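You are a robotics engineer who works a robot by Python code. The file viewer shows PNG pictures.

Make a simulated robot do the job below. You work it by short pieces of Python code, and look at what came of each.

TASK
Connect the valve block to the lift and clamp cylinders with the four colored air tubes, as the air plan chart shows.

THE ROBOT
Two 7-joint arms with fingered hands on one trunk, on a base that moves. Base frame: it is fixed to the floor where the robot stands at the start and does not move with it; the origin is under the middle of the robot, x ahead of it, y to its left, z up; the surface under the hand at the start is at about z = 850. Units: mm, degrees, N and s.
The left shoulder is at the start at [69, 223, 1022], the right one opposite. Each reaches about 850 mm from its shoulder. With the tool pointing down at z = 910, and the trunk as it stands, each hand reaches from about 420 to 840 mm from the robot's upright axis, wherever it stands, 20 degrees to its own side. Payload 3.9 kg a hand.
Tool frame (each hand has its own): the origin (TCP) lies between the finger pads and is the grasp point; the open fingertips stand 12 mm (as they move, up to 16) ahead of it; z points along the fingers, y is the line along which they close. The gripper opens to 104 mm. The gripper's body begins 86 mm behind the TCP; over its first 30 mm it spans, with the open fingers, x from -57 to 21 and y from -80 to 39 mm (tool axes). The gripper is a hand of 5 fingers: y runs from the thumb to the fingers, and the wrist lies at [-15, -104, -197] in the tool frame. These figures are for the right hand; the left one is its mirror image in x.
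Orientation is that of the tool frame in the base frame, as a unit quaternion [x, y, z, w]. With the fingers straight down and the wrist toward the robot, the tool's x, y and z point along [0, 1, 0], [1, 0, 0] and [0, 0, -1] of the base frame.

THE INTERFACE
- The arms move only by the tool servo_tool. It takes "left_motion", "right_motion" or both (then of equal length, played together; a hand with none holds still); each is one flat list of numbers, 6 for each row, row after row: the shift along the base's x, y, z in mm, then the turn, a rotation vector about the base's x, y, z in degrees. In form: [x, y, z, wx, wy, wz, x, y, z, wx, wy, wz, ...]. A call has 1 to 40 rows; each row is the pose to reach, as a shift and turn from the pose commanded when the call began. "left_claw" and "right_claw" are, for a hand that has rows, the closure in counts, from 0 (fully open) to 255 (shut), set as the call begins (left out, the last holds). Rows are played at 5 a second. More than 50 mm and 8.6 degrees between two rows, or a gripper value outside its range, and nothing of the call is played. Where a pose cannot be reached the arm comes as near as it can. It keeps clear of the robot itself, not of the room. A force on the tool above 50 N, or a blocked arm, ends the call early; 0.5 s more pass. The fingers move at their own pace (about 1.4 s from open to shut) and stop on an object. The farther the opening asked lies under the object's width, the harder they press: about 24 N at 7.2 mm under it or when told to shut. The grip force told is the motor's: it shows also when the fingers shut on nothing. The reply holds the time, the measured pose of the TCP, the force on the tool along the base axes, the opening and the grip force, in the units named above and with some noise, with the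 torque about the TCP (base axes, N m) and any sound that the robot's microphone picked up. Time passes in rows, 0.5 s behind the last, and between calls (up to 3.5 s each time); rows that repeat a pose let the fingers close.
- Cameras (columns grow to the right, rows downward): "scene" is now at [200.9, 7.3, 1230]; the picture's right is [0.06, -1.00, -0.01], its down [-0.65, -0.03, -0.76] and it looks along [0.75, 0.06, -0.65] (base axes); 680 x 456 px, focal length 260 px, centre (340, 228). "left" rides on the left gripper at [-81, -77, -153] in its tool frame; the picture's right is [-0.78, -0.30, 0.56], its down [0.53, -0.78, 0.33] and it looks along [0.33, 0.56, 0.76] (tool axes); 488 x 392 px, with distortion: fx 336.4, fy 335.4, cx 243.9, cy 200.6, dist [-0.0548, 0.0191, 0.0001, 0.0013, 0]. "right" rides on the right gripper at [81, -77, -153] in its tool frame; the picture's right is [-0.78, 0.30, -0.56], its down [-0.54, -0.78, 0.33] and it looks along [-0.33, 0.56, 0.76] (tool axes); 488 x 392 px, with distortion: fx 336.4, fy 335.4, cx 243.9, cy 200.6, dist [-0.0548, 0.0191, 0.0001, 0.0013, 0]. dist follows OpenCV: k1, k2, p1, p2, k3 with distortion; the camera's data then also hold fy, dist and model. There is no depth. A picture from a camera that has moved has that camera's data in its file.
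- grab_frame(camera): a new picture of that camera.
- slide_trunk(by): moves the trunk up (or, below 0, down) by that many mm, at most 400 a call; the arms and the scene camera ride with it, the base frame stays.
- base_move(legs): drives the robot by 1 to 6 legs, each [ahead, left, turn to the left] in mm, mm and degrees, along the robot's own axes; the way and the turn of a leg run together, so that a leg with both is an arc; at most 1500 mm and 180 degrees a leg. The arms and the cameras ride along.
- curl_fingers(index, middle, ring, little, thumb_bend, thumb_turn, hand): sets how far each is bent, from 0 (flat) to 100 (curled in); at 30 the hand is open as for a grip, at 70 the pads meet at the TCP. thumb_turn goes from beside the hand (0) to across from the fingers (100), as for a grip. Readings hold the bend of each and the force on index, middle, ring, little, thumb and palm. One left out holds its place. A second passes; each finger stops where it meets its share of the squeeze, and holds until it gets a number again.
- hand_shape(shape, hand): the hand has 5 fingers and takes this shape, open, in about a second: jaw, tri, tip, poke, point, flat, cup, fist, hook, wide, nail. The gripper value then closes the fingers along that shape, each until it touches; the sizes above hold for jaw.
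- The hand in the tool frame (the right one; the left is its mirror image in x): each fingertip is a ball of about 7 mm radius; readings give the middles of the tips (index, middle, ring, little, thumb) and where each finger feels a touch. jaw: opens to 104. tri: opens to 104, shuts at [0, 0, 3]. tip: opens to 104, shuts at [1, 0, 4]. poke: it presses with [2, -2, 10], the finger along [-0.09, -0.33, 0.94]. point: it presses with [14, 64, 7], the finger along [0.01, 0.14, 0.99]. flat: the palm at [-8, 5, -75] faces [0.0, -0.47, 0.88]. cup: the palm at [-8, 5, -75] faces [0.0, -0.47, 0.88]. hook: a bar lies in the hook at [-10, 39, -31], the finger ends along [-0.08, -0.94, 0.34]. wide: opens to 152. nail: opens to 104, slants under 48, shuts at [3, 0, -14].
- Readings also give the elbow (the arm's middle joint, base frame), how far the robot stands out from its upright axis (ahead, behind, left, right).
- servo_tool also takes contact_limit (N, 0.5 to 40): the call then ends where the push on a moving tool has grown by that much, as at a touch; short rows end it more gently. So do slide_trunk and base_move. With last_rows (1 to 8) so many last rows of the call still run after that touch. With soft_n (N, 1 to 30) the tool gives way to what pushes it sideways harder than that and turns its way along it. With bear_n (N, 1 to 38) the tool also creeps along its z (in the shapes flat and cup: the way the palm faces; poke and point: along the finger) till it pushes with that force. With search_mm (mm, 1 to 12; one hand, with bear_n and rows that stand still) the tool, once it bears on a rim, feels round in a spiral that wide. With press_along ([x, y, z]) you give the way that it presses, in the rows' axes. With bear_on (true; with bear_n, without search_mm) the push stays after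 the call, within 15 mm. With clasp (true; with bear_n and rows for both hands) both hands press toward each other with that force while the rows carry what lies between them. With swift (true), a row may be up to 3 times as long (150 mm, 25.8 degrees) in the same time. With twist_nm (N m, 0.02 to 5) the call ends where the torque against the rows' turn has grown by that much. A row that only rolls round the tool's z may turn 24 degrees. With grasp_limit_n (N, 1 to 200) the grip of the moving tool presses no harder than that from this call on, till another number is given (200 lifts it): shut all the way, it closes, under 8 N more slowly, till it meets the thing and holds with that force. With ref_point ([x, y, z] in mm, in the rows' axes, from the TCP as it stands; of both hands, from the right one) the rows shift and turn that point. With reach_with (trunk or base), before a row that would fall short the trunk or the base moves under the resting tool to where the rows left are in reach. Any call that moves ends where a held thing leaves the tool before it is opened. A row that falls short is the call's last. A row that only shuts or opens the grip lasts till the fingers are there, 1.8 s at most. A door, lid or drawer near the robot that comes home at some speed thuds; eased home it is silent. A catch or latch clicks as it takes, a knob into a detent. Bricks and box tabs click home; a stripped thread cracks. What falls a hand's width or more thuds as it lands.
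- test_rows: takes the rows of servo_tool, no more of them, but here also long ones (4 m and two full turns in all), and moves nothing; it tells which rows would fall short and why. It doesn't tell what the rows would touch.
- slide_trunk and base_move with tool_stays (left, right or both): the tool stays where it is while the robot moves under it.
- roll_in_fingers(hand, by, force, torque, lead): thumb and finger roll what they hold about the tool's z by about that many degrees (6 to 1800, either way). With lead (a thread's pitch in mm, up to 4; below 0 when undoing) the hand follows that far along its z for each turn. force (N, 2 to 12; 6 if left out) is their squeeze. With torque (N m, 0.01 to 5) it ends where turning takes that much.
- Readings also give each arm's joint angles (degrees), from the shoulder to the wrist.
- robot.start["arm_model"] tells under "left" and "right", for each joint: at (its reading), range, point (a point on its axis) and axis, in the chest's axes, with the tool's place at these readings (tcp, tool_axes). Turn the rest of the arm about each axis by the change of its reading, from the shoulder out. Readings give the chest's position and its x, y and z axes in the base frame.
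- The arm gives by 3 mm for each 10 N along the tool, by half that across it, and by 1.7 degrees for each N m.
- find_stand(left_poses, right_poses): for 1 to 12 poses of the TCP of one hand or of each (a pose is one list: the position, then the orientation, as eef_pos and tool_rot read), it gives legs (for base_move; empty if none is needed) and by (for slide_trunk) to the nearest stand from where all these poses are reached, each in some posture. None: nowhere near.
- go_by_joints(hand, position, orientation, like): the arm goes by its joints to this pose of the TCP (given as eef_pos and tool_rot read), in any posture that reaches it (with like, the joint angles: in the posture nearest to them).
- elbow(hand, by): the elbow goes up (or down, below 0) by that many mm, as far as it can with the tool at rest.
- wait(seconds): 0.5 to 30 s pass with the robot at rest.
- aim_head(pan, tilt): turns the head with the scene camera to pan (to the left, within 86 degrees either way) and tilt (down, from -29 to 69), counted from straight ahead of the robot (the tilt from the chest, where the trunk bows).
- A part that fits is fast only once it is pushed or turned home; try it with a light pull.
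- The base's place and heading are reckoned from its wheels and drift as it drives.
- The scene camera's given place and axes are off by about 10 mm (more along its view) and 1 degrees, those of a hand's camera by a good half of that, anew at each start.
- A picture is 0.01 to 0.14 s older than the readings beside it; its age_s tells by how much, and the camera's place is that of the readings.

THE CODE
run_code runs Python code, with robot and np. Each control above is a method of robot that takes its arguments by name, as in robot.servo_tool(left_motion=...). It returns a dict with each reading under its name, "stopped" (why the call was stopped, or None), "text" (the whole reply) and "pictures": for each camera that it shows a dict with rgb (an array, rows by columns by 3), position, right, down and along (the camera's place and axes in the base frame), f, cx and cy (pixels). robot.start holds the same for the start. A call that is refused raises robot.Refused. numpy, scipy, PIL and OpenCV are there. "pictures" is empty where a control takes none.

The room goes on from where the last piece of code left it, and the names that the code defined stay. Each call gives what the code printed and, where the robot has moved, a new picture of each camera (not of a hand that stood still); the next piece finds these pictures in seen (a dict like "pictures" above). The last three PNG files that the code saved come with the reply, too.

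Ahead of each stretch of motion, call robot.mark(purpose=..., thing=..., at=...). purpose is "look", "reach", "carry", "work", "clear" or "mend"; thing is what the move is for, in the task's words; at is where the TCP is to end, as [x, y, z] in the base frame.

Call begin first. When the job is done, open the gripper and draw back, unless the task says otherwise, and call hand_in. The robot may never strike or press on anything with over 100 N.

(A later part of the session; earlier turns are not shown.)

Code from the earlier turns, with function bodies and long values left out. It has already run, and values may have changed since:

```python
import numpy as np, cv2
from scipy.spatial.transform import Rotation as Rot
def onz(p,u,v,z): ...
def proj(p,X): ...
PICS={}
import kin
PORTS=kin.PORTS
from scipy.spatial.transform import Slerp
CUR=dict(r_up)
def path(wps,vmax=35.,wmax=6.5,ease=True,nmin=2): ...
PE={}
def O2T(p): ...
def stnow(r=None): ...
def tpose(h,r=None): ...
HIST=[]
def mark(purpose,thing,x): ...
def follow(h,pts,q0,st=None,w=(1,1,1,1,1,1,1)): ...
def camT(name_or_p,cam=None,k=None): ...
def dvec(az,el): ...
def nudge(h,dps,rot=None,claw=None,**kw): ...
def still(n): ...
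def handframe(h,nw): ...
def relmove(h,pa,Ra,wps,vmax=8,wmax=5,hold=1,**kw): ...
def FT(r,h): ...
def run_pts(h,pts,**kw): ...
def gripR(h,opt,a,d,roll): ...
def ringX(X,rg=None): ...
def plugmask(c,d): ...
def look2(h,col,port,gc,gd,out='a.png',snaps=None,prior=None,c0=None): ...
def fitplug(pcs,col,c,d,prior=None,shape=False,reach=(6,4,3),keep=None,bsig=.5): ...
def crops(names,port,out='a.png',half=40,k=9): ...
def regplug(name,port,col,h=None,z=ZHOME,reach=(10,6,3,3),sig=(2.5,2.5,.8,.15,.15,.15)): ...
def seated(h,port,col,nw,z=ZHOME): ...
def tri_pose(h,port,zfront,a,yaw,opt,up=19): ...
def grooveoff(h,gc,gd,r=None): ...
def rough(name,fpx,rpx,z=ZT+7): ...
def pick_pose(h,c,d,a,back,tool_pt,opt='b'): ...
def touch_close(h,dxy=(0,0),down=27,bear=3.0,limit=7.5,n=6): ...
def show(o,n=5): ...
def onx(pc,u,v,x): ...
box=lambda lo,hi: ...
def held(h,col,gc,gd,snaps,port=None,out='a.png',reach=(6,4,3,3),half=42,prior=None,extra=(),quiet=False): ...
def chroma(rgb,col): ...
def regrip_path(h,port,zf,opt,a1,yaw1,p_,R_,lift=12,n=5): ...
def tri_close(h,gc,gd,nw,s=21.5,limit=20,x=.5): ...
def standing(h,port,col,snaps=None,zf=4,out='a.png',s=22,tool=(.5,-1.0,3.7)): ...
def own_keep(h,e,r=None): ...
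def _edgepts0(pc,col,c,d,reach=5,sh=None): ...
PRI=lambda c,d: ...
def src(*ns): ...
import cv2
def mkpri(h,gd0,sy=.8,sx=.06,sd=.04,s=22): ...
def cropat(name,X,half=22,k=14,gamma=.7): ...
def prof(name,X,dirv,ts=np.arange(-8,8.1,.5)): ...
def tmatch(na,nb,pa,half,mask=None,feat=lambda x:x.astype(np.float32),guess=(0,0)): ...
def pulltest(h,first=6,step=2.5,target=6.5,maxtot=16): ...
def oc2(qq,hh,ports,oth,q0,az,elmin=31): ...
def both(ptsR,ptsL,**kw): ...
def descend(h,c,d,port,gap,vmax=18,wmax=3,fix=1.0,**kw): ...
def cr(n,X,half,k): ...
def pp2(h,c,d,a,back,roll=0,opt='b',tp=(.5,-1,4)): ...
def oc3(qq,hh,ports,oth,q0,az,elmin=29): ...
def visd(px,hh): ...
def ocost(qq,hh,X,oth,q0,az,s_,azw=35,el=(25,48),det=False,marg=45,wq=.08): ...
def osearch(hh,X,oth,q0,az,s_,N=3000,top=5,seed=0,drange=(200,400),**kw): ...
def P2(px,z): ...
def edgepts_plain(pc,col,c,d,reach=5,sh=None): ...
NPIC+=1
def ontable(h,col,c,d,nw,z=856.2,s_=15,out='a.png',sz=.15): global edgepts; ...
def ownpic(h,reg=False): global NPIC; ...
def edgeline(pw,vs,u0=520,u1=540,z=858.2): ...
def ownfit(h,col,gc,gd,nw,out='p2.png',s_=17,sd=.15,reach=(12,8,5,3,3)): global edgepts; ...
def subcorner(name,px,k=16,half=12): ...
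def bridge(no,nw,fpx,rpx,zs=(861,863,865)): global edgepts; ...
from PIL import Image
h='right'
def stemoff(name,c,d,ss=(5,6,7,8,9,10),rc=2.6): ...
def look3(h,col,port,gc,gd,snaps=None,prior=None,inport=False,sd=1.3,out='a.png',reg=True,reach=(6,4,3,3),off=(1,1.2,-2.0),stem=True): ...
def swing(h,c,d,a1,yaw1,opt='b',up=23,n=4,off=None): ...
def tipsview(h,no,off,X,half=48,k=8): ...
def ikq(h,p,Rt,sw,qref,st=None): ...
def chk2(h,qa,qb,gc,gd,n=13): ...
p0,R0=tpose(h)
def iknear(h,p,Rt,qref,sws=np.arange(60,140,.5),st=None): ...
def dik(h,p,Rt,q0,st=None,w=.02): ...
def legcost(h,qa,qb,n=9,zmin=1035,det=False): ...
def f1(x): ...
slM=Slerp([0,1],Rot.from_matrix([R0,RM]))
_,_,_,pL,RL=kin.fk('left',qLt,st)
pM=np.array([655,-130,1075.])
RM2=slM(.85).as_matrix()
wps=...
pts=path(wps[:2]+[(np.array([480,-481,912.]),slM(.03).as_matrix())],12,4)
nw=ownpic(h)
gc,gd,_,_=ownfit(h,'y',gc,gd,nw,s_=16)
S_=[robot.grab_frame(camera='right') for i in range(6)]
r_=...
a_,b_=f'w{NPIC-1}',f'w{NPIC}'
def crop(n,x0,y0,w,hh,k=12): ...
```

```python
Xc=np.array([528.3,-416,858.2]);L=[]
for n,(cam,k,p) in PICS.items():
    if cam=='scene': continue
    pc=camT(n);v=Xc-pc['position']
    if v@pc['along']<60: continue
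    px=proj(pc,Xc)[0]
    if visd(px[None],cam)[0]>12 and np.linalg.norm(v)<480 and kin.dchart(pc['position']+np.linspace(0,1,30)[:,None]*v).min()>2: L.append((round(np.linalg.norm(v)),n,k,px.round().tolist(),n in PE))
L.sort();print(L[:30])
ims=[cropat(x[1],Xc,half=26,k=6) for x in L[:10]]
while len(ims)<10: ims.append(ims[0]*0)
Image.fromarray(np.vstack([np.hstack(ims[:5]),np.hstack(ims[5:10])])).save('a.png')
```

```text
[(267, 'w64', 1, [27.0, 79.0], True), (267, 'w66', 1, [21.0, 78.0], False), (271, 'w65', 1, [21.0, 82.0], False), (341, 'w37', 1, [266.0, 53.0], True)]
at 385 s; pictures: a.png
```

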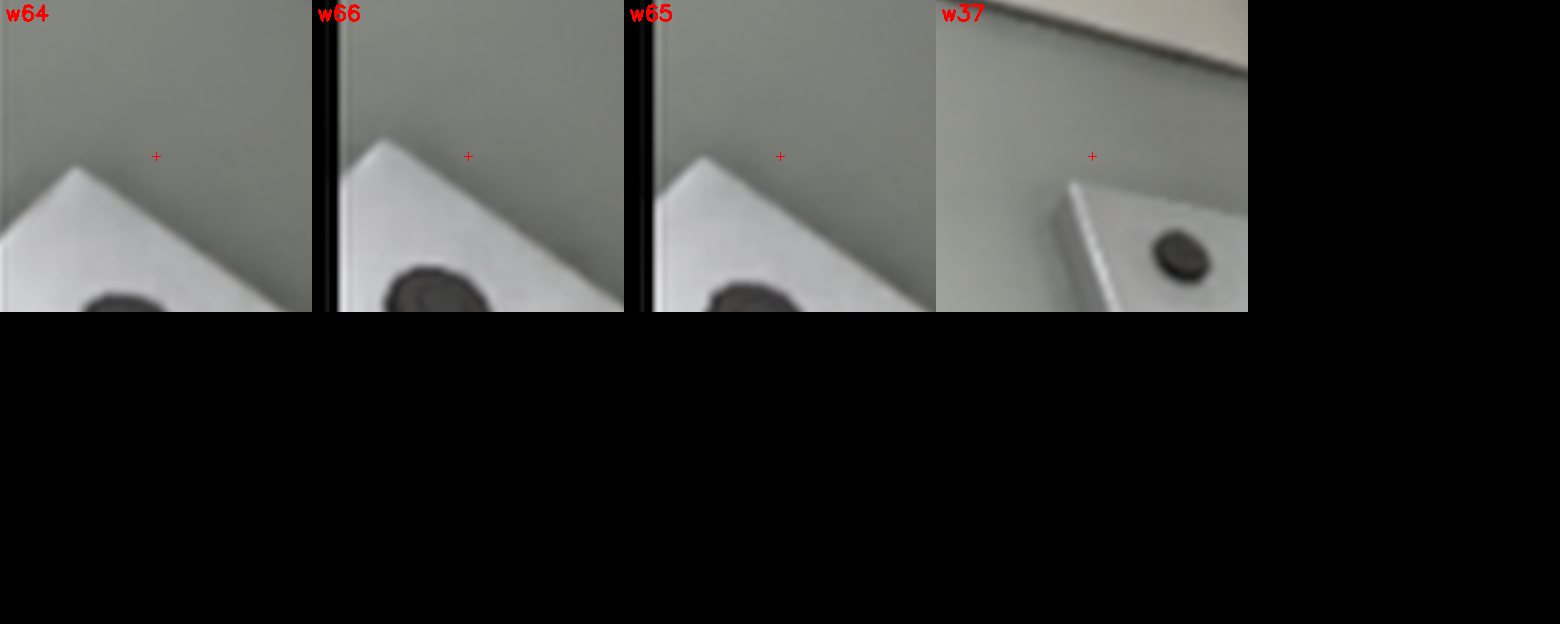

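```python
for n,cp,sp in (('w64',(77,165),None),('w66',(385-312,137),(437-312,300)),('w65',(703-624,156),None),('w37',(1072-936,181),(1183-936,254))):
    pc=camT(n);u0=proj(pc,Xc)[0]-26;print(n,onz(pc,*(u0+np.array(cp)/6),858.2),None if sp is None else onz(pc,*(u0+np.array(sp)/6),860),pc['position'])
pc=camT('w37');u0=proj(pc,Xc)[0]
Image.fromarray(np.hstack([cropat('w37',[545,-408,859],half=16,k=18),cropat('w64',[545,-408,859],half=16,k=18)])).save('a.png')
```

```text
w64 [ 535.07 -420.33  858.2 ] None [ 667.4  -377.77 1083.2 ]
w66 [ 532.52 -422.33  858.2 ] [ 545.67 -408.34  860.  ] [ 666.23 -376.4  1083.56]
w65 [ 533.99 -420.81  858.2 ] None [ 666.39 -375.   1087.74]
w37 [ 535.02 -421.44  858.2 ] [ 548.36 -406.24  860.  ] [ 764.53 -580.91 1039.89]
at 385 s; pictures: a.png
```

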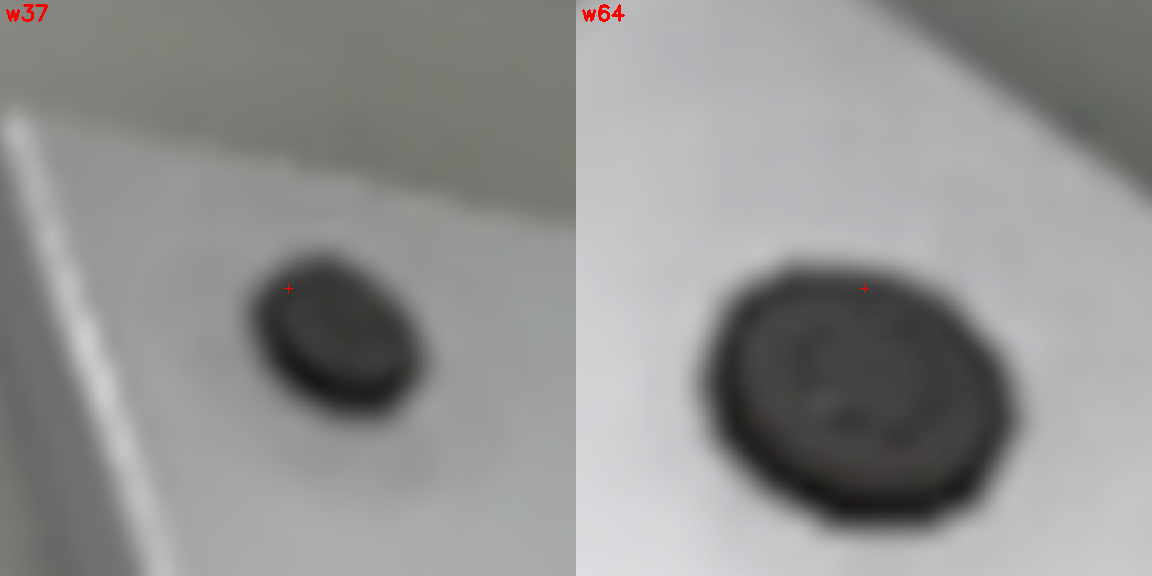

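```python
CORNER=np.array([534.7,-421,858.2]);dg=dvec(-134,0)
pin=CORNER-5*dg+[0,0,7+3.5];Rc_=gripR(h,'a',38,dg,0);pc_=pin-Rc_@np.array([1.1,.3,3.7]);print(pc_,kin.handclear(h,pc_,Rc_))
mark('mend','seat the yellow plug deeper between the fingertips on the plate corner',pc_)
p_h,R_h=handframe(h,nw);w=[((p_h+pc_)/2+[3,3,12],Slerp([0,1],Rot.from_matrix([R_h,Rc_]))(.6).as_matrix()),(pc_+[0,0,10],Rc_)]
print(follow(h,path([(p_h,R_h)]+w,14,3),CUR[h+'_joint angles'])[:,8:].min(0))
r=relmove(h,p_h,R_h,w,vmax=14,wmax=3,hold=0);print(r[h+'_fingertips'][0],r[h+'_fingertips'][4])
nw=ownpic(h);gc,gd,c,d=ownfit(h,'y',gc,gd,nw,s_=16)
pc=camT(nw);im=(255*(pc['rgb']/255.)**.8).astype(np.uint8);im=cv2.resize(im[150:392,100:400],None,fx=4,fy=4,interpolation=cv2.INTER_CUBIC)
for e_ in (dvec(1,0),dvec(91,0)):
    P_=(proj(pc,CORNER+np.linspace(0,120,25)[:,None]*e_)-[100,150]+.5)*4;cv2.polylines(im,[P_.astype(np.int32)],False,(255,0,255),1,cv2.LINE_AA)
Image.fromarray(im).save('a.png')
```

```text
[ 540.57 -415.35  870.94] (np.float64(34.193209775185025), np.float64(0.6616801901180978))
[77.75 34.2   5.37]
t 388.2 stopped: None | trunk [-390.0, 1.0] chest [ 127.09 -345.49 1275.3 ]
right T [ 539.62 -416.37  884.4 ] F(t) [-0.34  0.7  -0.1 ] Tq [-0.02, 0.01, 0.01] w 8.5 gf 5.4 ff [3.8, 0.1, 0.1, 0.0, 4.0, 0.0] 
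    q [47.8, 72.0, -82.6, 90.9, 123.9, -81.7, -73.4] sw 107 clear 82
  >> right_touch : [[1.9, 6.8, 4.9], None, None, None, [0.9, -5.9, 5.0]]
  >> right joints allow a turn about the tool's z of : [230.0, -120.0]
[1.0, 11.9, 4.1] [1.8, -11.1, 2.1]
in hand [15.41 -1.55  8.61] [0.973, -0.122, 0.196] [(44, -0.51, 0.12)] 
front [ 528.05 -430.25  885.46] dir [-0.528, -0.726, 0.441] tilt 116.1 tcp(cam)-tcp(read) [-0.56 -0.25 -1.57]
outward of index 1.6, of thumb 3.7; pinch 14.9 behind the front
at 388 s; pictures: scene, right, p2.png, a.png
```

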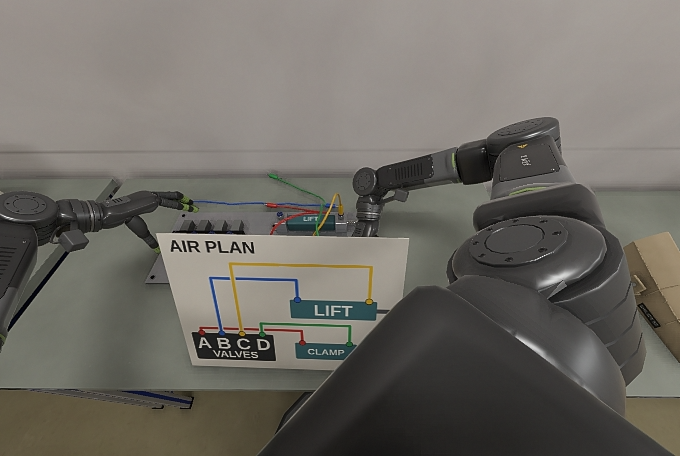

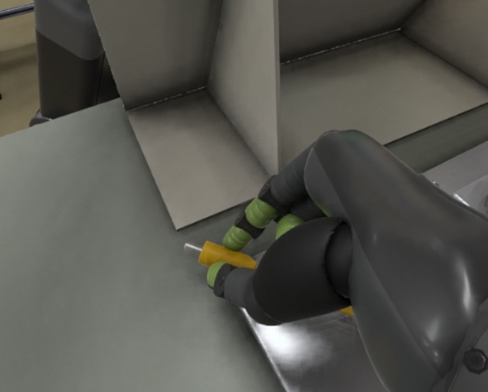

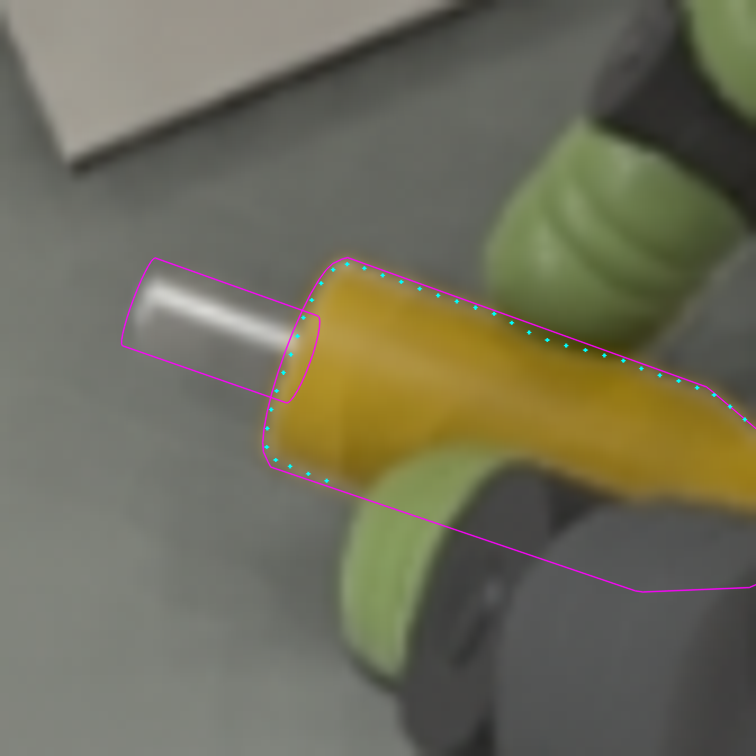

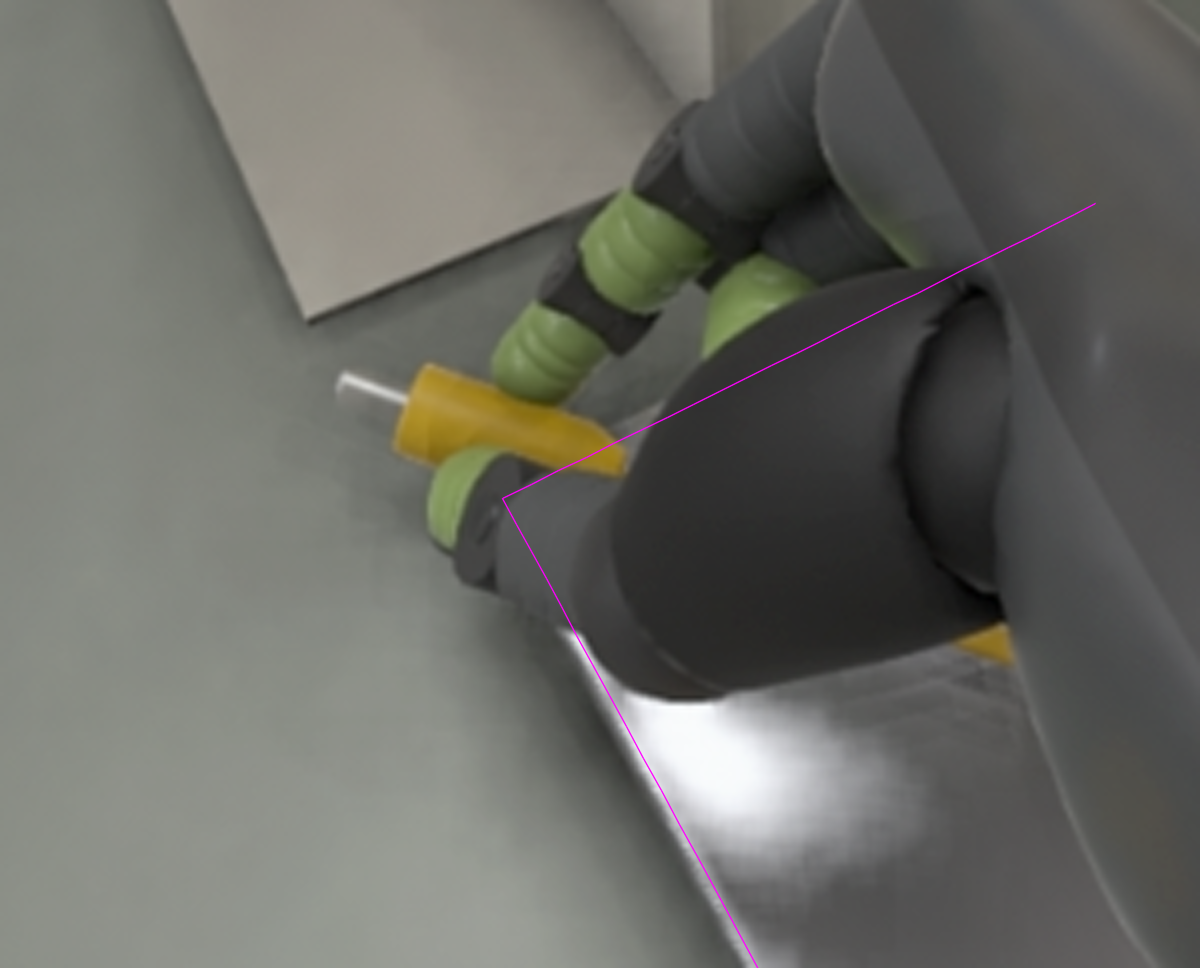

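```python
p_h,R_h=handframe(h,nw);P_,r_=kin.hpts(h,p_h-[0,0,15.5],R_h);dd=kin.dlow(P_)-r_
for i in np.argsort(dd)[:5]: print(kin.HS[i],P_[i],dd[i].round(1))
print(p_h+R_h@np.array([1.4,.4,3.1]))
```

```text
[-46.  21. -80.  11.] [ 583.49 -340.82  902.52] -2.3
[-43.  14. -90.  15.] [ 591.17 -343.03  912.21] 3.7
[-44.   18.  -62.    9.5] [ 576.82 -351.91  889.5 ] 4.4
[-28.   25.6 -33.    9.5] [ 550.15 -368.42  876.42] 7.9
[-42.   13.4 -44.    9.5] [ 571.3  -364.11  876.46] 8.0
[ 536.68 -418.49  881.24]
at 388 s; pictures: none, as the robot has not moved
```

```python
Rn=gripR(h,'a',35,dvec(-131,0),0);tp=np.array([1.4,.4,3.1]);pin=p_h+R_h@tp+[.4,.4,0]
w=[(pin-[0,0,6]-Rn@tp,Rn),(pin-[0,0,19]-Rn@tp,Rn)]
P_,r_=kin.hpts(h,pin-[0,0,16]-Rn@tp,Rn);print((kin.dlow(P_)-r_).min())
r=relmove(h,p_h,R_h,w,vmax=2.2,wmax=2,hold=0,contact_limit=4.5,grasp_limit_n=4.5);print(r[h+'_fingertips'][0],r[h+'_fingertips'][4])
nw=ownpic(h);g2,d2,c,d=ontable(h,'y',pin-[0,0,16]+15*dvec(-131,0),dvec(-131,0),nw,z=865.3,s_=16);print(np.degrees(np.arctan2(d[1],d[0])))
```

```text
1.6893181057323616
t 390.7 stopped: stopped in row 10 (right hand): the force on the tool changed by as much as was asked; the commanded pose now lies on the row's line, as far along as the tool got | trunk [-390.0, 1.0] chest [ 127.05 -345.58 1275.3 ]
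right T [ 539.25 -415.98  871.  ] F(t) [-0.04 -1.3   0.8 ] Tq [0.01, -0.02, 0.01] w 9.9 gf 3.6 ff [2.9, 0.0, 0.1, 0.0, 3.5, 0.0] 
    q [47.0, 71.0, -82.4, 90.9, 121.3, -80.5, -75.8] sw 107 clear 74
  >> right_touch : [[0.0, 6.6, 4.6], None, None, None, [0.3, -5.3, 5.1]]
  >> right joints allow a turn about the tool's z of : [210.0, -120.0]
  >> stopped in row 10 (right hand) : the force on the tool changed by as much as was asked; the commanded pose now lies on the row's line, as far along as the tool got
[0.8, 12.1, 3.0] [0.8, -12.6, 3.0]
in hand [12.59  0.3  14.64] [0.805, 0.012, 0.593] [(46, -0.26, 0.08)] 
front [ 527.88 -430.77  865.05] dir [-0.666, -0.746, -0.019] tilt 88.9 tcp(cam)-tcp(read) [ 1.17 -0.86 -1.27]
outward of index 2.4, of thumb 2.4; pinch 16.4 behind the front
tips [ 529.73 -410.69  867.75] [ 548.35 -426.92  867.74] want [ 538.53 -418.83  865.05]
-131.7470384631102
at 391 s; pictures: scene, right, a.png
```

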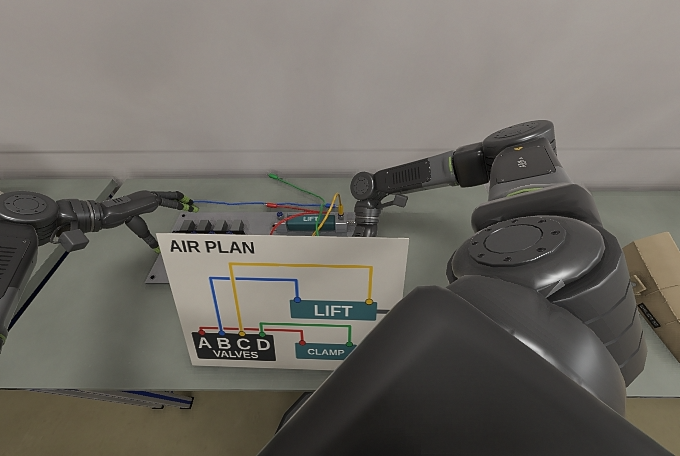

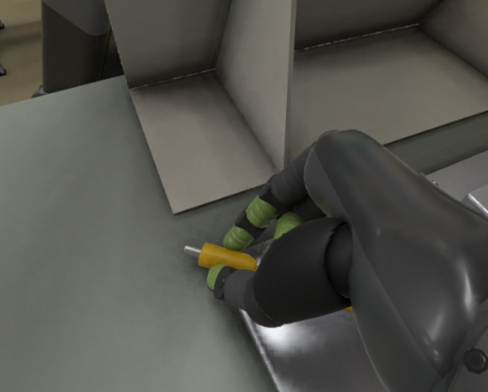

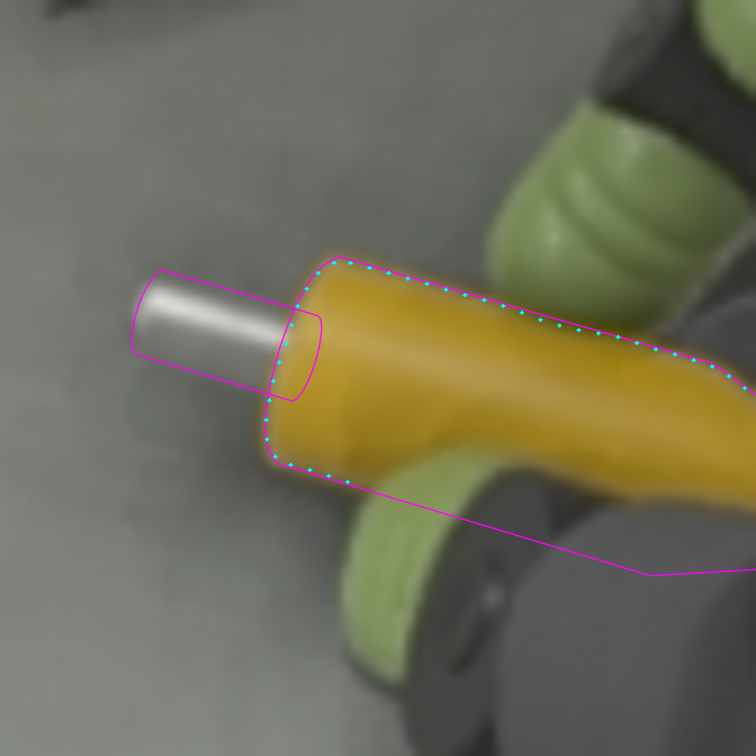

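```python
z0=tpose(h)[0][2]
r=nudge(h,[[0,0,-z_] for z_ in (1.5,3,4.3,5.5,6.5,7.2,7.2,7.2)],contact_limit=11);print(z0-tpose(h)[0][2],FT(r,h),r[h+'_fingertips'][0],r[h+'_fingertips'][4])
nw=ownpic(h);g2,d2,c,d=ontable(h,'y',c,d,nw,z=865.2,s_=16);_=ownfit(h,'y',g2,d2,nw,s_=16,sd=.05,out=None)
```

```text
t 392.5 stopped: None | trunk [-390.0, 1.0] chest [ 125.76 -344.78 1275.3 ]
right T [ 541.49 -416.11  864.6 ] F(t) [ 0.09 -1.03  6.5 ] Tq [-0.05, 0.01, 0.01] w 10.9 gf 4.5 ff [6.1, 0.0, 0.0, 0.0, 5.0, 0.0] 
    q [46.5, 70.2, -82.4, 89.7, 121.3, -80.4, -76.5] sw 107 clear 68
  >> left_mean force : [-0.15, -0.36, 0.26]
  >> right_mean force : [-0.26, -0.22, 6.84]
  >> right_touch : [[-1.6, 9.6, 5.4], None, None, None, [-0.4, -8.2, 4.7]]
  >> right joints allow a turn about the tool's z of : [220.0, -120.0]
6.399999999999977 [-0.33 -0.09  6.84] [1.0, 11.0, 2.8] [1.6, -10.9, 3.3]
in hand [16.28  1.61 10.07] [0.802, 0.061, 0.594] [(47, -0.23, 0.08)] 
front [ 527.22 -429.39  864.95] dir [-0.702, -0.712, -0.019] tilt 88.9 tcp(cam)-tcp(read) [-0.49  0.05 -0.88]
outward of index -3.2, of thumb -3.3; pinch 16.3 behind the front
tips [ 531.11 -410.66  862.03] [ 547.09 -425.66  861.95] want [ 538.46 -418.    864.95]
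in hand [16.76  1.    8.85] [0.804, 0.059, 0.591] [(46, -0.3, 0.06)] 
front [ 527.88 -429.55  866.23] dir [-0.701, -0.713, -0.015] tilt 89.1 tcp(cam)-tcp(read) [-0.49  0.05 -0.88]
outward of index -4.4, of thumb -4.5; pinch 15.9 behind the front
at 393 s; pictures: scene, right, a.png
```

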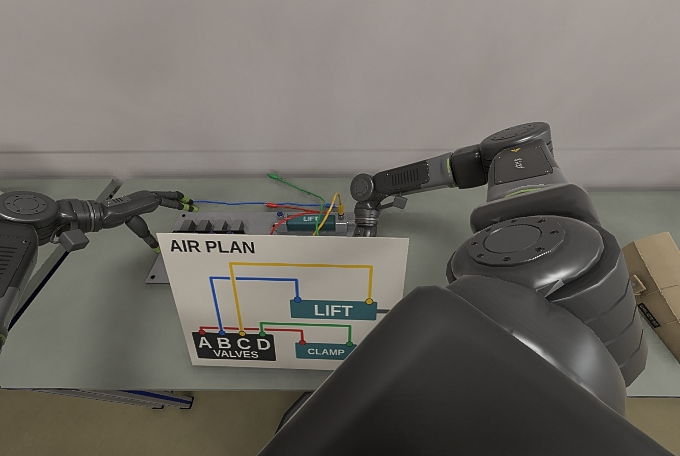

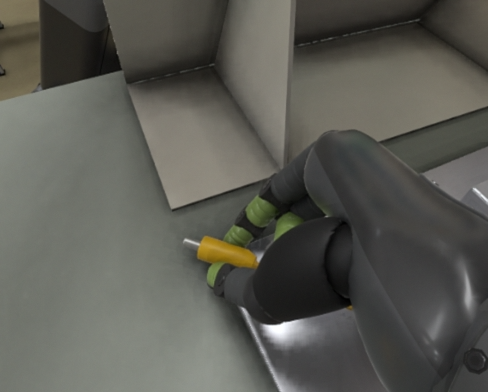

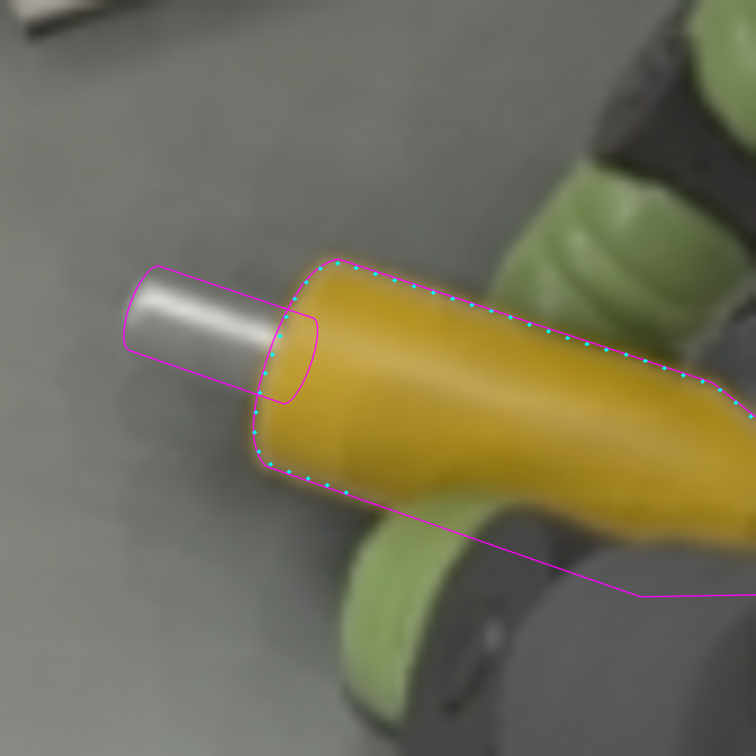

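```python
r=nudge(h,[[0,0,.8],[0,0,2.5],[0,0,4.2]],claw=215)
r=nudge(h,still(4),claw=255,grasp_limit_n=10);print(tpose(h)[0],FT(r,h),r[h+'_fingertips'][0],r[h+'_fingertips'][4])
nw=ownpic(h);g2,d2,c,d=ontable(h,'y',c,d,nw,z=865.2,s_=16);gc,gd,_,_=ownfit(h,'y',g2,d2,nw,s_=16,sd=.05,out=None)
```

```text
t 395.1 stopped: None | trunk [-390.0, 1.0] chest [ 126.26 -344.9  1275.3 ]
right T [ 541.95 -416.32  865.8 ] F(t) [ 0.15 -0.4   0.5 ] Tq [-0.01, 0.01, 0.01] w 15.1 gf 0.0 ff [0.3, 0.1, 0.0, 0.0, 0.1, 0.0] 
    q [46.5, 70.5, -82.3, 90.0, 121.2, -80.5, -76.4] sw 107 clear 70
  >> right_touch : [[-5.1, 12.9, 6.6], None, None, None, None]
  >> right joints allow a turn about the tool's z of : [210.0, -120.0]
t 396.6 stopped: None | trunk [-390.0, 1.0] chest [ 125.75 -345.54 1276.2 ]
right T [ 542.01 -416.68  865.9 ] F(t) [ 0.46 -1.41  1.2 ] Tq [-0.03, -0.02, 0.01] w 12.5 gf 4.5 ff [4.1, 0.0, 0.1, 0.0, 5.1, 0.0] 
    q [46.5, 70.5, -82.3, 90.0, 121.1, -80.5, -76.4] sw 107 clear 71
  >> left_mean force : [-0.08, -0.01, -0.03]
  >> right_mean force : [0.31, -0.63, 0.99]
  >> right_touch : [[1.2, 8.6, 3.8], None, None, None, [-0.4, -5.8, 4.3]]
  >> right joints allow a turn about the tool's z of : [210.0, -120.0]
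[ 542.01 -416.68  865.9 ] [ 0.02 -0.7   0.99] [0.5, 14.8, 2.8] [0.4, -11.9, 3.0]
in hand [17.41  3.32 12.06] [0.805, 0.061, 0.59] [(54, -0.31, 0.08)] 
front [ 525.81 -430.86  864.98] dir [-0.701, -0.713, -0.017] tilt 89.1 tcp(cam)-tcp(read) [ 0.21 -0.38 -1.12]
outward of index -2.5, of thumb -2.7; pinch 19.2 behind the front
tips [ 529.72 -408.87  862.76] [ 549.84 -426.43  862.58] want [ 537.03 -419.46  864.98]
in hand [18.18  2.38 10.15] [0.815, 0.057, 0.577] [(53, -0.4, 0.09)] 
front [ 526.82 -431.11  866.99] dir [-0.698, -0.716, -0.001] tilt 89.9 tcp(cam)-tcp(read) [ 0.21 -0.38 -1.12]
outward of index -4.2, of thumb -4.4; pinch 18.7 behind the front
at 397 s; pictures: scene, a.png
```

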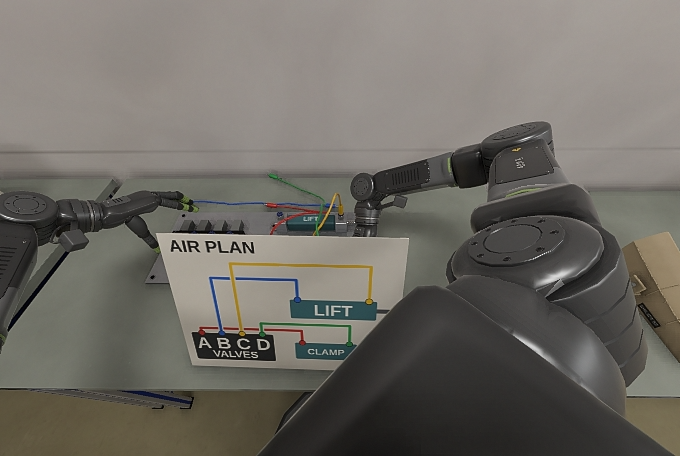

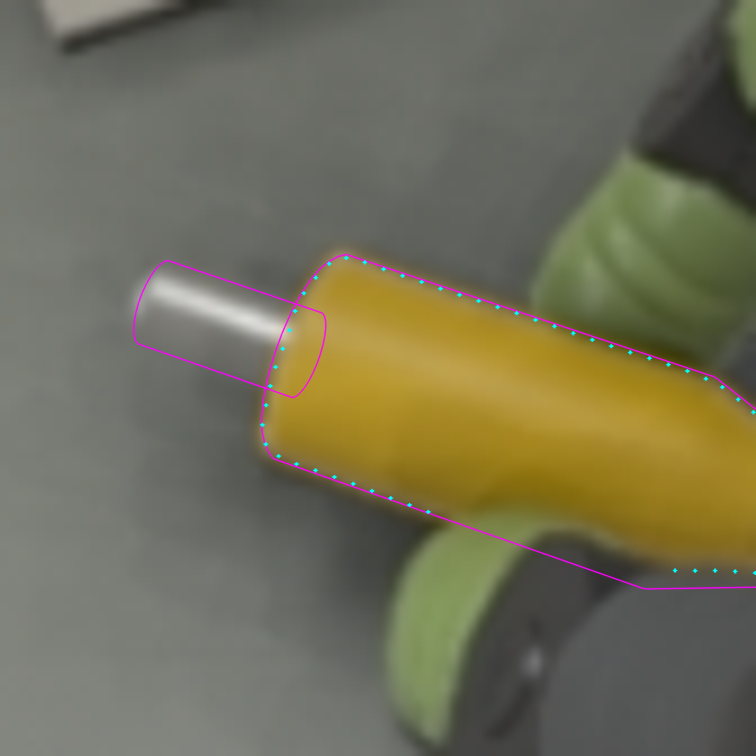

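```python
mark('carry','yellow tube plug to valve port C',np.array(PORTS['C'])+[0,-4,42])
r=nudge(h,[[0,0,z_] for z_ in (1,2.5,5,9,14,18)],claw=255,grasp_limit_n=14);print(tpose(h)[0],FT(r,h),r[h+'_fingertips'][0],r[h+'_fingertips'][4])
nw=ownpic(h);gc,gd,c,d=ownfit(h,'y',g2,d2,nw,s_=18,sd=.08)
```

```text
t 398.3 stopped: None | trunk [-390.0, 1.0] chest [ 125.79 -345.45 1276.2 ]
right T [ 540.62 -415.61  884.2 ] F(t) [-0.36  0.16  0.9 ] Tq [-0.03, 0.0, 0.01] w 11.3 gf 6.4 ff [5.5, 0.0, 0.0, 0.1, 5.6, 0.0] 
    q [47.5, 72.2, -81.3, 92.7, 121.5, -81.6, -74.5] sw 106 clear 86
  >> right_touch : [[1.3, 8.2, 4.2], None, None, None, [-0.6, -3.6, 3.0]]
  >> right joints allow a turn about the tool's z of : [210.0, -120.0]
[ 540.62 -415.61  884.2 ] [-0.36  0.16  0.9 ] [1.3, 13.9, 4.3] [-0.4, -10.6, 3.1]
in hand [17.51  2.7  11.01] [0.824, 0.058, 0.564] [(47, -0.3, 0.08)] 
front [ 525.35 -430.88  883.37] dir [-0.699, -0.715, 0.015] tilt 90.9 tcp(cam)-tcp(read) [ 0.33 -1.46 -1.95]
outward of index -3.6, of thumb -3.5; pinch 18.2 behind the front
at 399 s; pictures: scene, right, p2.png
```

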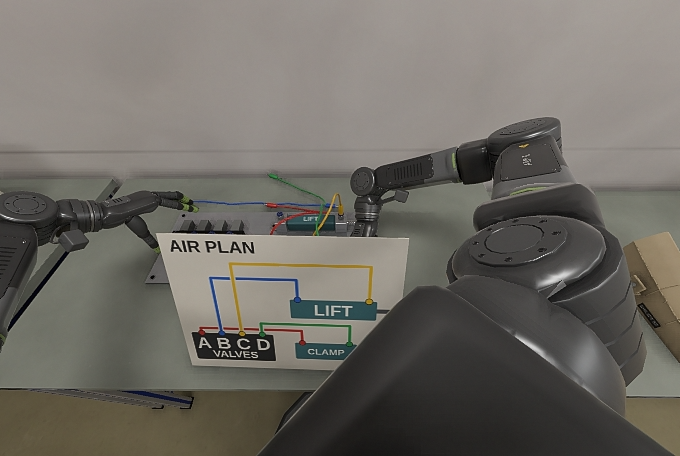

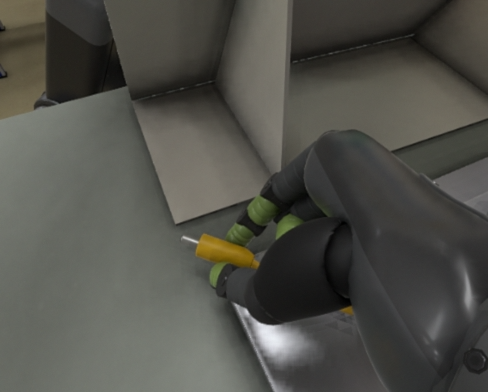

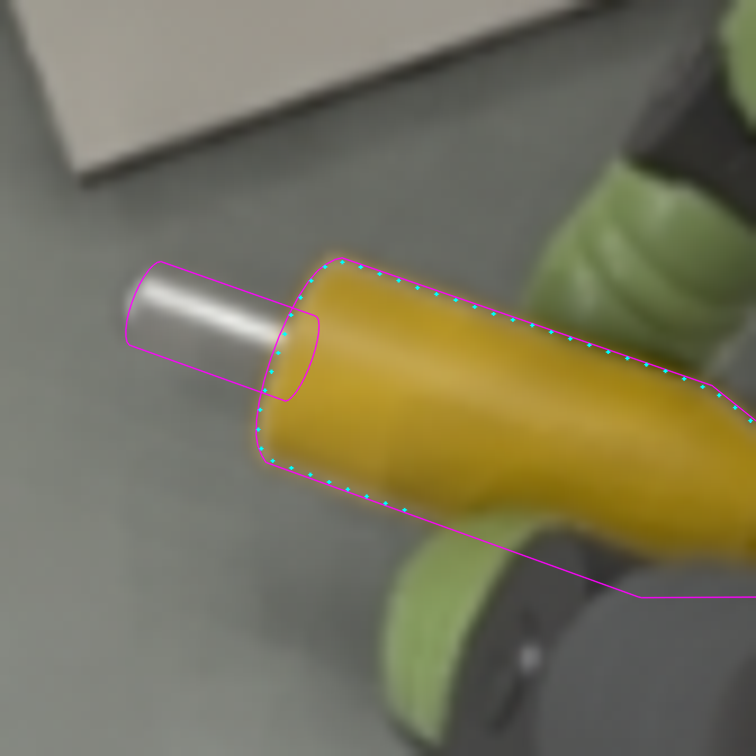

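```python
for i,r_ in enumerate(HIST):
    if r_['right_gripper_force']>1 and (i<12 or 30<i<57 or 72<i<86 or i>112):
        print(i,r_['time_s'],np.round(O2T(r_['right_eef_pos'])[2],1),r_['right_shape'],'Fz',r_['right_ft_force'][2],'w',r_['right_gripper_width'],'gf',r_['right_gripper_force'],r_['right_finger forces'][0],r_['right_finger forces'][4],r_['right_fingertips'][0],r_['right_fingertips'][4])
```

```text
5 30.2 861.6 tip Fz 3.1 w 6.5 gf 23.8 25.7 22.9 [0.8, 9.4, 4.1] [0.2, -13.0, 3.2]
6 33.0 978.4 tip Fz -0.7 w 7.6 gf 10.6 9.3 9.3 [2.3, 9.5, 3.9] [1.1, -13.0, 3.4]
7 37.5 971.5 tip Fz -0.9 w 8.2 gf 10.9 10.1 10.2 [2.3, 9.5, 3.9] [2.4, -13.3, 3.8]
8 38.8 950.2 tip Fz 0.5 w 8.2 gf 10.7 10.3 10.2 [2.3, 9.5, 3.9] [2.4, -13.3, 3.8]
9 42.1 942.8 tip Fz -1.8 w 8.0 gf 19.4 17.2 17.8 [1.6, 10.3, 2.9] [1.1, -12.0, 3.2]
10 44.1 938.5 tip Fz 9.9 w 7.9 gf 24.1 22.6 24.3 [1.6, 10.3, 2.9] [2.5, -12.3, 2.3]
11 45.9 935.4 tip Fz 17.2 w 8.5 gf 23.9 22.0 27.6 [2.4, 8.7, 4.2] [4.6, -13.1, 1.5]
32 85.7 918.7 tip Fz 0.4 w 0.1 gf 8.2 0.0 0.1 [1.4, 5.8, 5.5] [-0.4, -9.0, 5.3]
33 87.4 960.5 tip Fz -0.3 w 0.1 gf 8.3 0.0 0.0 [1.4, 5.8, 5.5] [-0.4, -9.0, 5.3]
34 91.5 948.0 tip Fz 0.1 w 0.1 gf 8.0 0.0 0.0 [1.4, 5.8, 5.5] [-0.4, -9.0, 5.3]
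35 94.8 871.9 tip Fz -0.7 w 0.1 gf 7.6 0.0 0.0 [1.4, 5.8, 5.5] [-0.1, -10.4, 5.1]
40 108.6 861.6 tip Fz 4.3 w 10.0 gf 24.2 16.0 17.1 [0.9, 12.8, 3.5] [-0.6, -9.7, 2.0]
41 117.3 962.1 tip Fz -0.6 w 11.1 gf 11.6 8.5 8.5 [1.0, 10.4, 2.8] [1.5, -11.0, 1.6]
42 118.7 947.7 tip Fz -0.5 w 11.1 gf 11.0 8.4 8.5 [1.0, 10.4, 2.8] [1.5, -11.0, 1.6]
43 120.6 944.7 tip Fz -0.1 w 10.2 gf 16.4 13.3 13.0 [3.6, 10.0, 3.0] [-1.7, -10.0, 2.6]
44 122.2 946.9 tip Fz 0.1 w 10.1 gf 10.8 8.2 8.0 [1.0, 11.0, 3.4] [1.3, -11.0, 2.6]
45 123.8 944.7 tip Fz -0.4 w 8.6 gf 19.1 0.0 0.0 [1.7, 3.2, 1.3] [0.2, -4.6, 0.8]
48 132.8 867.1 tip Fz 0.0 w 0.0 gf 5.3 0.1 0.0 [1.9, 2.7, 3.9] [-0.1, -7.0, 2.6]
51 138.1 873.2 tip Fz 0.2 w 9.4 gf 7.3 6.1 6.1 [1.1, 11.0, 4.1] [0.5, -12.0, 3.2]
52 141.9 954.3 tip Fz -0.2 w 8.8 gf 8.8 8.3 8.2 [0.7, 10.0, 3.8] [0.5, -12.0, 3.2]
53 143.0 951.9 tip Fz 0.0 w 8.8 gf 9.0 8.2 8.1 [0.7, 10.0, 3.8] [0.5, -12.0, 3.2]
54 145.3 945.4 tip Fz -1.3 w 8.9 gf 8.6 8.1 8.1 [0.7, 10.0, 3.8] [0.7, -11.9, 3.1]
55 147.5 944.7 tip Fz -0.1 w 8.6 gf 13.9 13.0 12.2 [4.9, 11.0, 3.5] [1.7, -11.4, 2.8]
75 191.6 849.1 nail Fz 3.2 w 8.1 gf 7.5 9.0 9.7 [3.3, 9.7, -13.0] [1.4, -13.7, -14.5]
76 197.1 944.1 nail Fz -0.2 w 7.3 gf 4.8 5.1 5.0 [3.3, 9.7, -13.0] [2.9, -14.0, -15.0]
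77 200.5 952.3 nail Fz -0.3 w 7.4 gf 6.3 6.0 6.1 [3.3, 9.7, -13.0] [2.9, -14.0, -15.0]
78 201.7 944.3 nail Fz -0.3 w 7.3 gf 6.1 6.8 6.5 [3.3, 9.7, -13.0] [2.3, -13.6, -14.8]
79 203.6 942.1 nail Fz 0.2 w 6.4 gf 11.7 11.2 11.1 [4.2, 8.8, -12.4] [2.3, -13.6, -14.8]
80 206.1 940.4 nail Fz 1.4 w 7.1 gf 3.4 5.2 5.0 [4.2, 8.8, -12.4] [3.2, -13.9, -15.3]
81 207.9 933.4 nail Fz 5.2 w 5.3 gf 16.3 15.6 14.0 [3.4, 9.5, -12.9] [3.1, -14.3, -14.7]
84 216.4 949.2 tri Fz 0.9 w 35.4 gf 4.0 0.1 0.1 [8.6, 22.6, 4.4] [-0.6, -22.8, 2.9]
85 218.9 949.0 tri Fz -0.6 w 8.0 gf 14.8 9.0 10.4 [9.4, 11.3, 4.9] [0.9, -9.9, 2.5]
116 278.7 862.0 tip Fz 3.8 w 8.3 gf 8.4 7.8 8.5 [1.2, 10.2, 3.9] [-1.1, -12.9, 2.9]
117 283.3 1089.4 tip Fz 0.2 w 9.3 gf 10.4 9.7 8.7 [2.1, 9.5, 3.9] [1.0, -12.8, 3.5]
118 286.1 1039.0 tip Fz 0.2 w 9.3 gf 11.2 9.1 8.4 [2.1, 9.5, 3.9] [-0.3, -12.7, 3.3]
120 291.0 1019.4 tip Fz 0.7 w 0.0 gf 11.3 0.0 0.1 [3.4, 3.1, 4.4] [0.6, -5.5, 2.7]
121 292.8 1019.2 tip Fz -0.6 w 0.0 gf 11.2 0.0 0.0 [3.4, 3.1, 4.4] [0.6, -5.5, 2.7]
124 301.6 866.5 tip Fz 4.9 w 10.2 gf 5.5 6.3 3.5 [0.9, 10.7, 4.5] [-0.8, -9.7, 2.1]
127 305.4 864.1 tip Fz 6.7 w 7.9 gf 7.8 11.7 7.1 [0.1, 11.7, 4.2] [-0.3, -11.1, 3.3]
128 309.1 873.6 tip Fz -0.2 w 7.8 gf 8.0 7.1 7.0 [0.8, 10.9, 3.9] [1.3, -10.8, 2.9]
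129 310.7 871.4 tip Fz -0.3 w 7.9 gf 7.8 7.0 6.9 [0.8, 10.9, 3.9] [1.3, -10.8, 2.9]
133 320.1 866.6 tip Fz -0.2 w 10.6 gf 3.8 3.1 3.0 [0.4, 11.3, 3.8] [0.3, -13.3, 3.0]
134 320.8 870.4 tip Fz 0.2 w 10.5 gf 4.2 3.2 2.8 [0.4, 11.3, 3.8] [0.3, -13.3, 3.0]
136 323.2 870.5 tip Fz 1.3 w 8.7 gf 5.3 5.8 4.6 [0.6, 9.6, 3.7] [0.1, -12.1, 3.1]
137 324.8 870.6 tip Fz -0.3 w 8.7 gf 5.2 4.6 4.6 [0.6, 9.6, 3.7] [0.1, -12.1, 3.1]
141 332.3 868.4 tip Fz 1.4 w 9.8 gf 9.7 9.5 9.6 [1.2, 9.9, 3.2] [-1.2, -11.4, 1.9]
142 334.5 874.5 tip Fz 0.5 w 9.0 gf 7.4 6.0 6.0 [1.5, 10.6, 4.2] [0.8, -11.8, 2.9]
143 336.5 870.4 tip Fz 6.8 w 10.4 gf 4.4 5.4 6.5 [1.5, 10.6, 4.2] [0.4, -12.5, 1.4]
144 337.8 868.8 tip Fz 8.8 w 10.4 gf 4.6 5.8 7.0 [1.5, 10.6, 4.2] [0.8, -13.3, 2.0]
145 339.1 883.7 tip Fz 0.0 w 9.1 gf 12.9 10.4 10.6 [0.6, 9.6, 4.0] [2.2, -12.6, 3.1]
146 346.1 953.9 tip Fz -0.1 w 8.5 gf 13.0 10.7 10.6 [0.6, 9.6, 4.0] [0.4, -11.6, 3.5]
147 347.3 944.2 tip Fz -0.1 w 7.9 gf 13.4 11.2 11.2 [0.6, 9.6, 4.0] [0.4, -11.6, 3.5]
148 349.8 936.4 tip Fz 1.2 w 7.7 gf 13.0 10.6 12.1 [0.6, 9.6, 4.0] [1.8, -12.1, 3.6]
149 351.7 935.3 tip Fz 3.0 w 7.6 gf 13.1 11.3 11.9 [0.6, 9.6, 4.0] [-0.6, -11.7, 3.4]
150 352.9 934.6 tip Fz 2.9 w 7.6 gf 13.2 11.4 11.8 [0.6, 9.6, 4.0] [-0.6, -11.7, 3.4]
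153 360.0 950.6 tip Fz 1.3 w 3.3 gf 11.3 13.5 15.1 [1.6, 8.5, 5.7] [-0.3, -13.5, 2.7]
154 362.6 930.2 tip Fz 8.5 w 0.8 gf 24.2 1.2 0.0 [3.7, 1.2, 2.8] [3.7, -6.3, 1.6]
157 367.4 942.1 tip Fz 0.4 w 4.8 gf 10.8 10.8 11.6 [3.0, 10.1, 4.6] [0.1, -13.1, 2.8]
158 368.3 943.7 tip Fz -4.3 w 3.0 gf 24.1 22.2 23.8 [2.2, 8.5, 3.6] [-3.6, -11.6, 3.0]
159 368.8 944.1 tip Fz -6.5 w 2.4 gf 23.9 22.2 23.2 [2.2, 8.5, 3.6] [-5.9, -11.6, 3.0]
160 369.3 944.2 tip Fz -9.6 w 2.2 gf 23.7 21.6 23.0 [1.9, 8.2, 4.5] [-5.9, -11.6, 3.0]
161 370.1 943.7 tip Fz 0.3 w 2.2 gf 23.9 22.9 26.3 [1.9, 8.2, 4.5] [-5.9, -11.6, 3.0]
166 383.5 862.4 tip Fz 1.9 w 10.6 gf 6.5 7.3 8.5 [1.0, 11.9, 4.1] [1.2, -10.7, 3.3]
167 385.4 910.6 tip Fz -0.6 w 8.2 gf 5.4 4.6 4.4 [1.0, 11.9, 4.1] [1.2, -10.7, 3.3]
168 388.2 884.4 tip Fz -0.1 w 8.5 gf 5.4 3.8 4.0 [1.0, 11.9, 4.1] [1.8, -11.1, 2.1]
169 390.7 871.0 tip Fz 0.8 w 9.9 gf 3.6 2.9 3.5 [0.8, 12.1, 3.0] [0.8, -12.6, 3.0]
170 392.5 864.6 tip Fz 6.5 w 10.9 gf 4.5 6.1 5.0 [1.0, 11.0, 2.8] [1.6, -10.9, 3.3]
172 396.6 865.9 tip Fz 1.2 w 12.5 gf 4.5 4.1 5.1 [0.5, 14.8, 2.8] [0.4, -11.9, 3.0]
173 398.3 884.2 tip Fz 0.9 w 11.3 gf 6.4 5.5 5.6 [1.3, 13.9, 4.3] [-0.4, -10.6, 3.1]
at 399 s; pictures: none, as the robot has not moved
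```

```python
np.set_printoptions(precision=1,suppress=True,linewidth=170)
gd=np.array([.81,.03,.585]);gd/=np.linalg.norm(gd);gc=np.array([.5,1.6,3.7])+18.3*gd-1.5*np.array([-.585,0,.81])
p0,R0=tpose(h);RM=kin.insR(h,gd,32);slM=Slerp([0,1],Rot.from_matrix([R0,RM]));pM=np.array([657,-130,1075.])
wps=[(p0,R0)]+[(np.array(v[:3],float),slM(v[3]).as_matrix()) for v in [(556,-422,935,.03),(590,-415,1020,.14),(625,-370,1062,.32),(650,-250,1075,.6)]]+[(pM,slM(.85).as_matrix())]
pts=path(wps,20,4);qq=np.array(CUR[h+'_joint angles']);sws=np.arange(30,150,2.5);st=stnow()
for i,(p_,R_) in enumerate(pts):
    qq=dik(h,p_,R_,qq);Q,S_,E_,W_=kin.ik(h,p_,R_,st,sws);cl=kin.armclear(S_,E_,W_)
    if i%4==0 or i==len(pts)-1: print(i,p_,qq,'sw %.0f'%kin.swivel(h,*kin.fk(h,qq,st)[:3],st),'needs sw>',sws[cl>20].min(),np.round(kin.handclear(h,p_,R_)))
p0L,R0L=tpose('left');ptsL=path([(p0L,R0L),((p0L+pL)/2+[0,10,15],Slerp([0,1],Rot.from_matrix([R0L,RL]))(.45).as_matrix()),(pL,RL)],9,2.6);print(len(pts),len(ptsL))
r=both(pts,ptsL,right_claw=255,grasp_limit_n=22);print(r[h+'_fingertips'][0],r[h+'_fingertips'][4])
```

```text
0 [ 542.9 -417.2  892.5] [ 48.3  73.  -80.8  93.3 121.6 -82.3 -74.2] sw 105 needs sw> 30.0 [37. 17.]
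4 [ 565.9 -421.2  963.8] [ 54.1  81.1 -76.2 100.3 123.5 -86.5 -71.7] sw 101 needs sw> 30.0 [67. 82.]
8 [ 597.3 -410.5 1031.1] [ 60.8  86.6 -70.1 104.  124.7 -88.7 -70.4] sw 95 needs sw> 30.0 [ 81. 150.]
12 [ 628.7 -359.9 1064.4] [ 65.3  86.2 -65.6 106.8 120.9 -81.3 -69.3] sw 89 needs sw> 30.0 [ 94. 173.]
16 [ 645.4 -286.7 1073.7] [ 66.8  81.8 -64.1 111.1 111.5 -68.3 -65. ] sw 86 needs sw> 30.0 [103. 179.]
20 [ 653.5 -209.1 1075. ] [ 66.6  75.2 -64.9 115.2  94.8 -54.7 -56.5] sw 84 needs sw> 37.5 [ 88. 182.]
24 [ 657.  -136.8 1075. ] [ 65.   66.7 -66.4 116.5  71.6 -45.9 -43.8] sw 82 needs sw> 47.5 [ 57. 180.]
25 [ 657. -130. 1075.] [ 64.7  65.8 -66.5 116.5  69.1 -45.3 -42.4] sw 82 needs sw> 47.5 [ 54. 181.]
26 19
t 404.3 stopped: None | trunk [-390.0, 1.0] chest [ 127.8 -344.3 1274.2]
left T [655.  150.1 993.9] F(t) [0.7 0.  0.5] Tq [-0.02, 0.02, 0.01] w 103.5 gf 0.1 ff [0.0, 0.0, 0.0, 0.1, 0.0, 0.0] 
    q [63.3, 4.2, -49.8, 39.6, 91.4, -41.1, -93.5] sw 47 clear 124
right T [ 658.2 -131.1 1074.1] F(t) [-1.   0.2 -0.3] Tq [-0.03, -0.03, 0.0] w 11.3 gf 9.6 ff [8.6, 0.0, 0.0, 0.0, 8.6, 0.0] 
    q [64.5, 66.6, -66.5, 117.1, 69.1, -44.6, -42.2] sw 82 clear 99
  >> right_touch : [[1.0, 9.0, 2.7], None, None, None, [-0.4, -5.6, 3.1]]
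  >> left joints allow a turn about the tool's z of : [20.0, -20.0]
  >> right joints allow a turn about the tool's z of : [190.0, -210.0]
[1.8, 12.7, 2.9] [0.6, -10.4, 2.6]
at 404 s; pictures: scene, right, left
```

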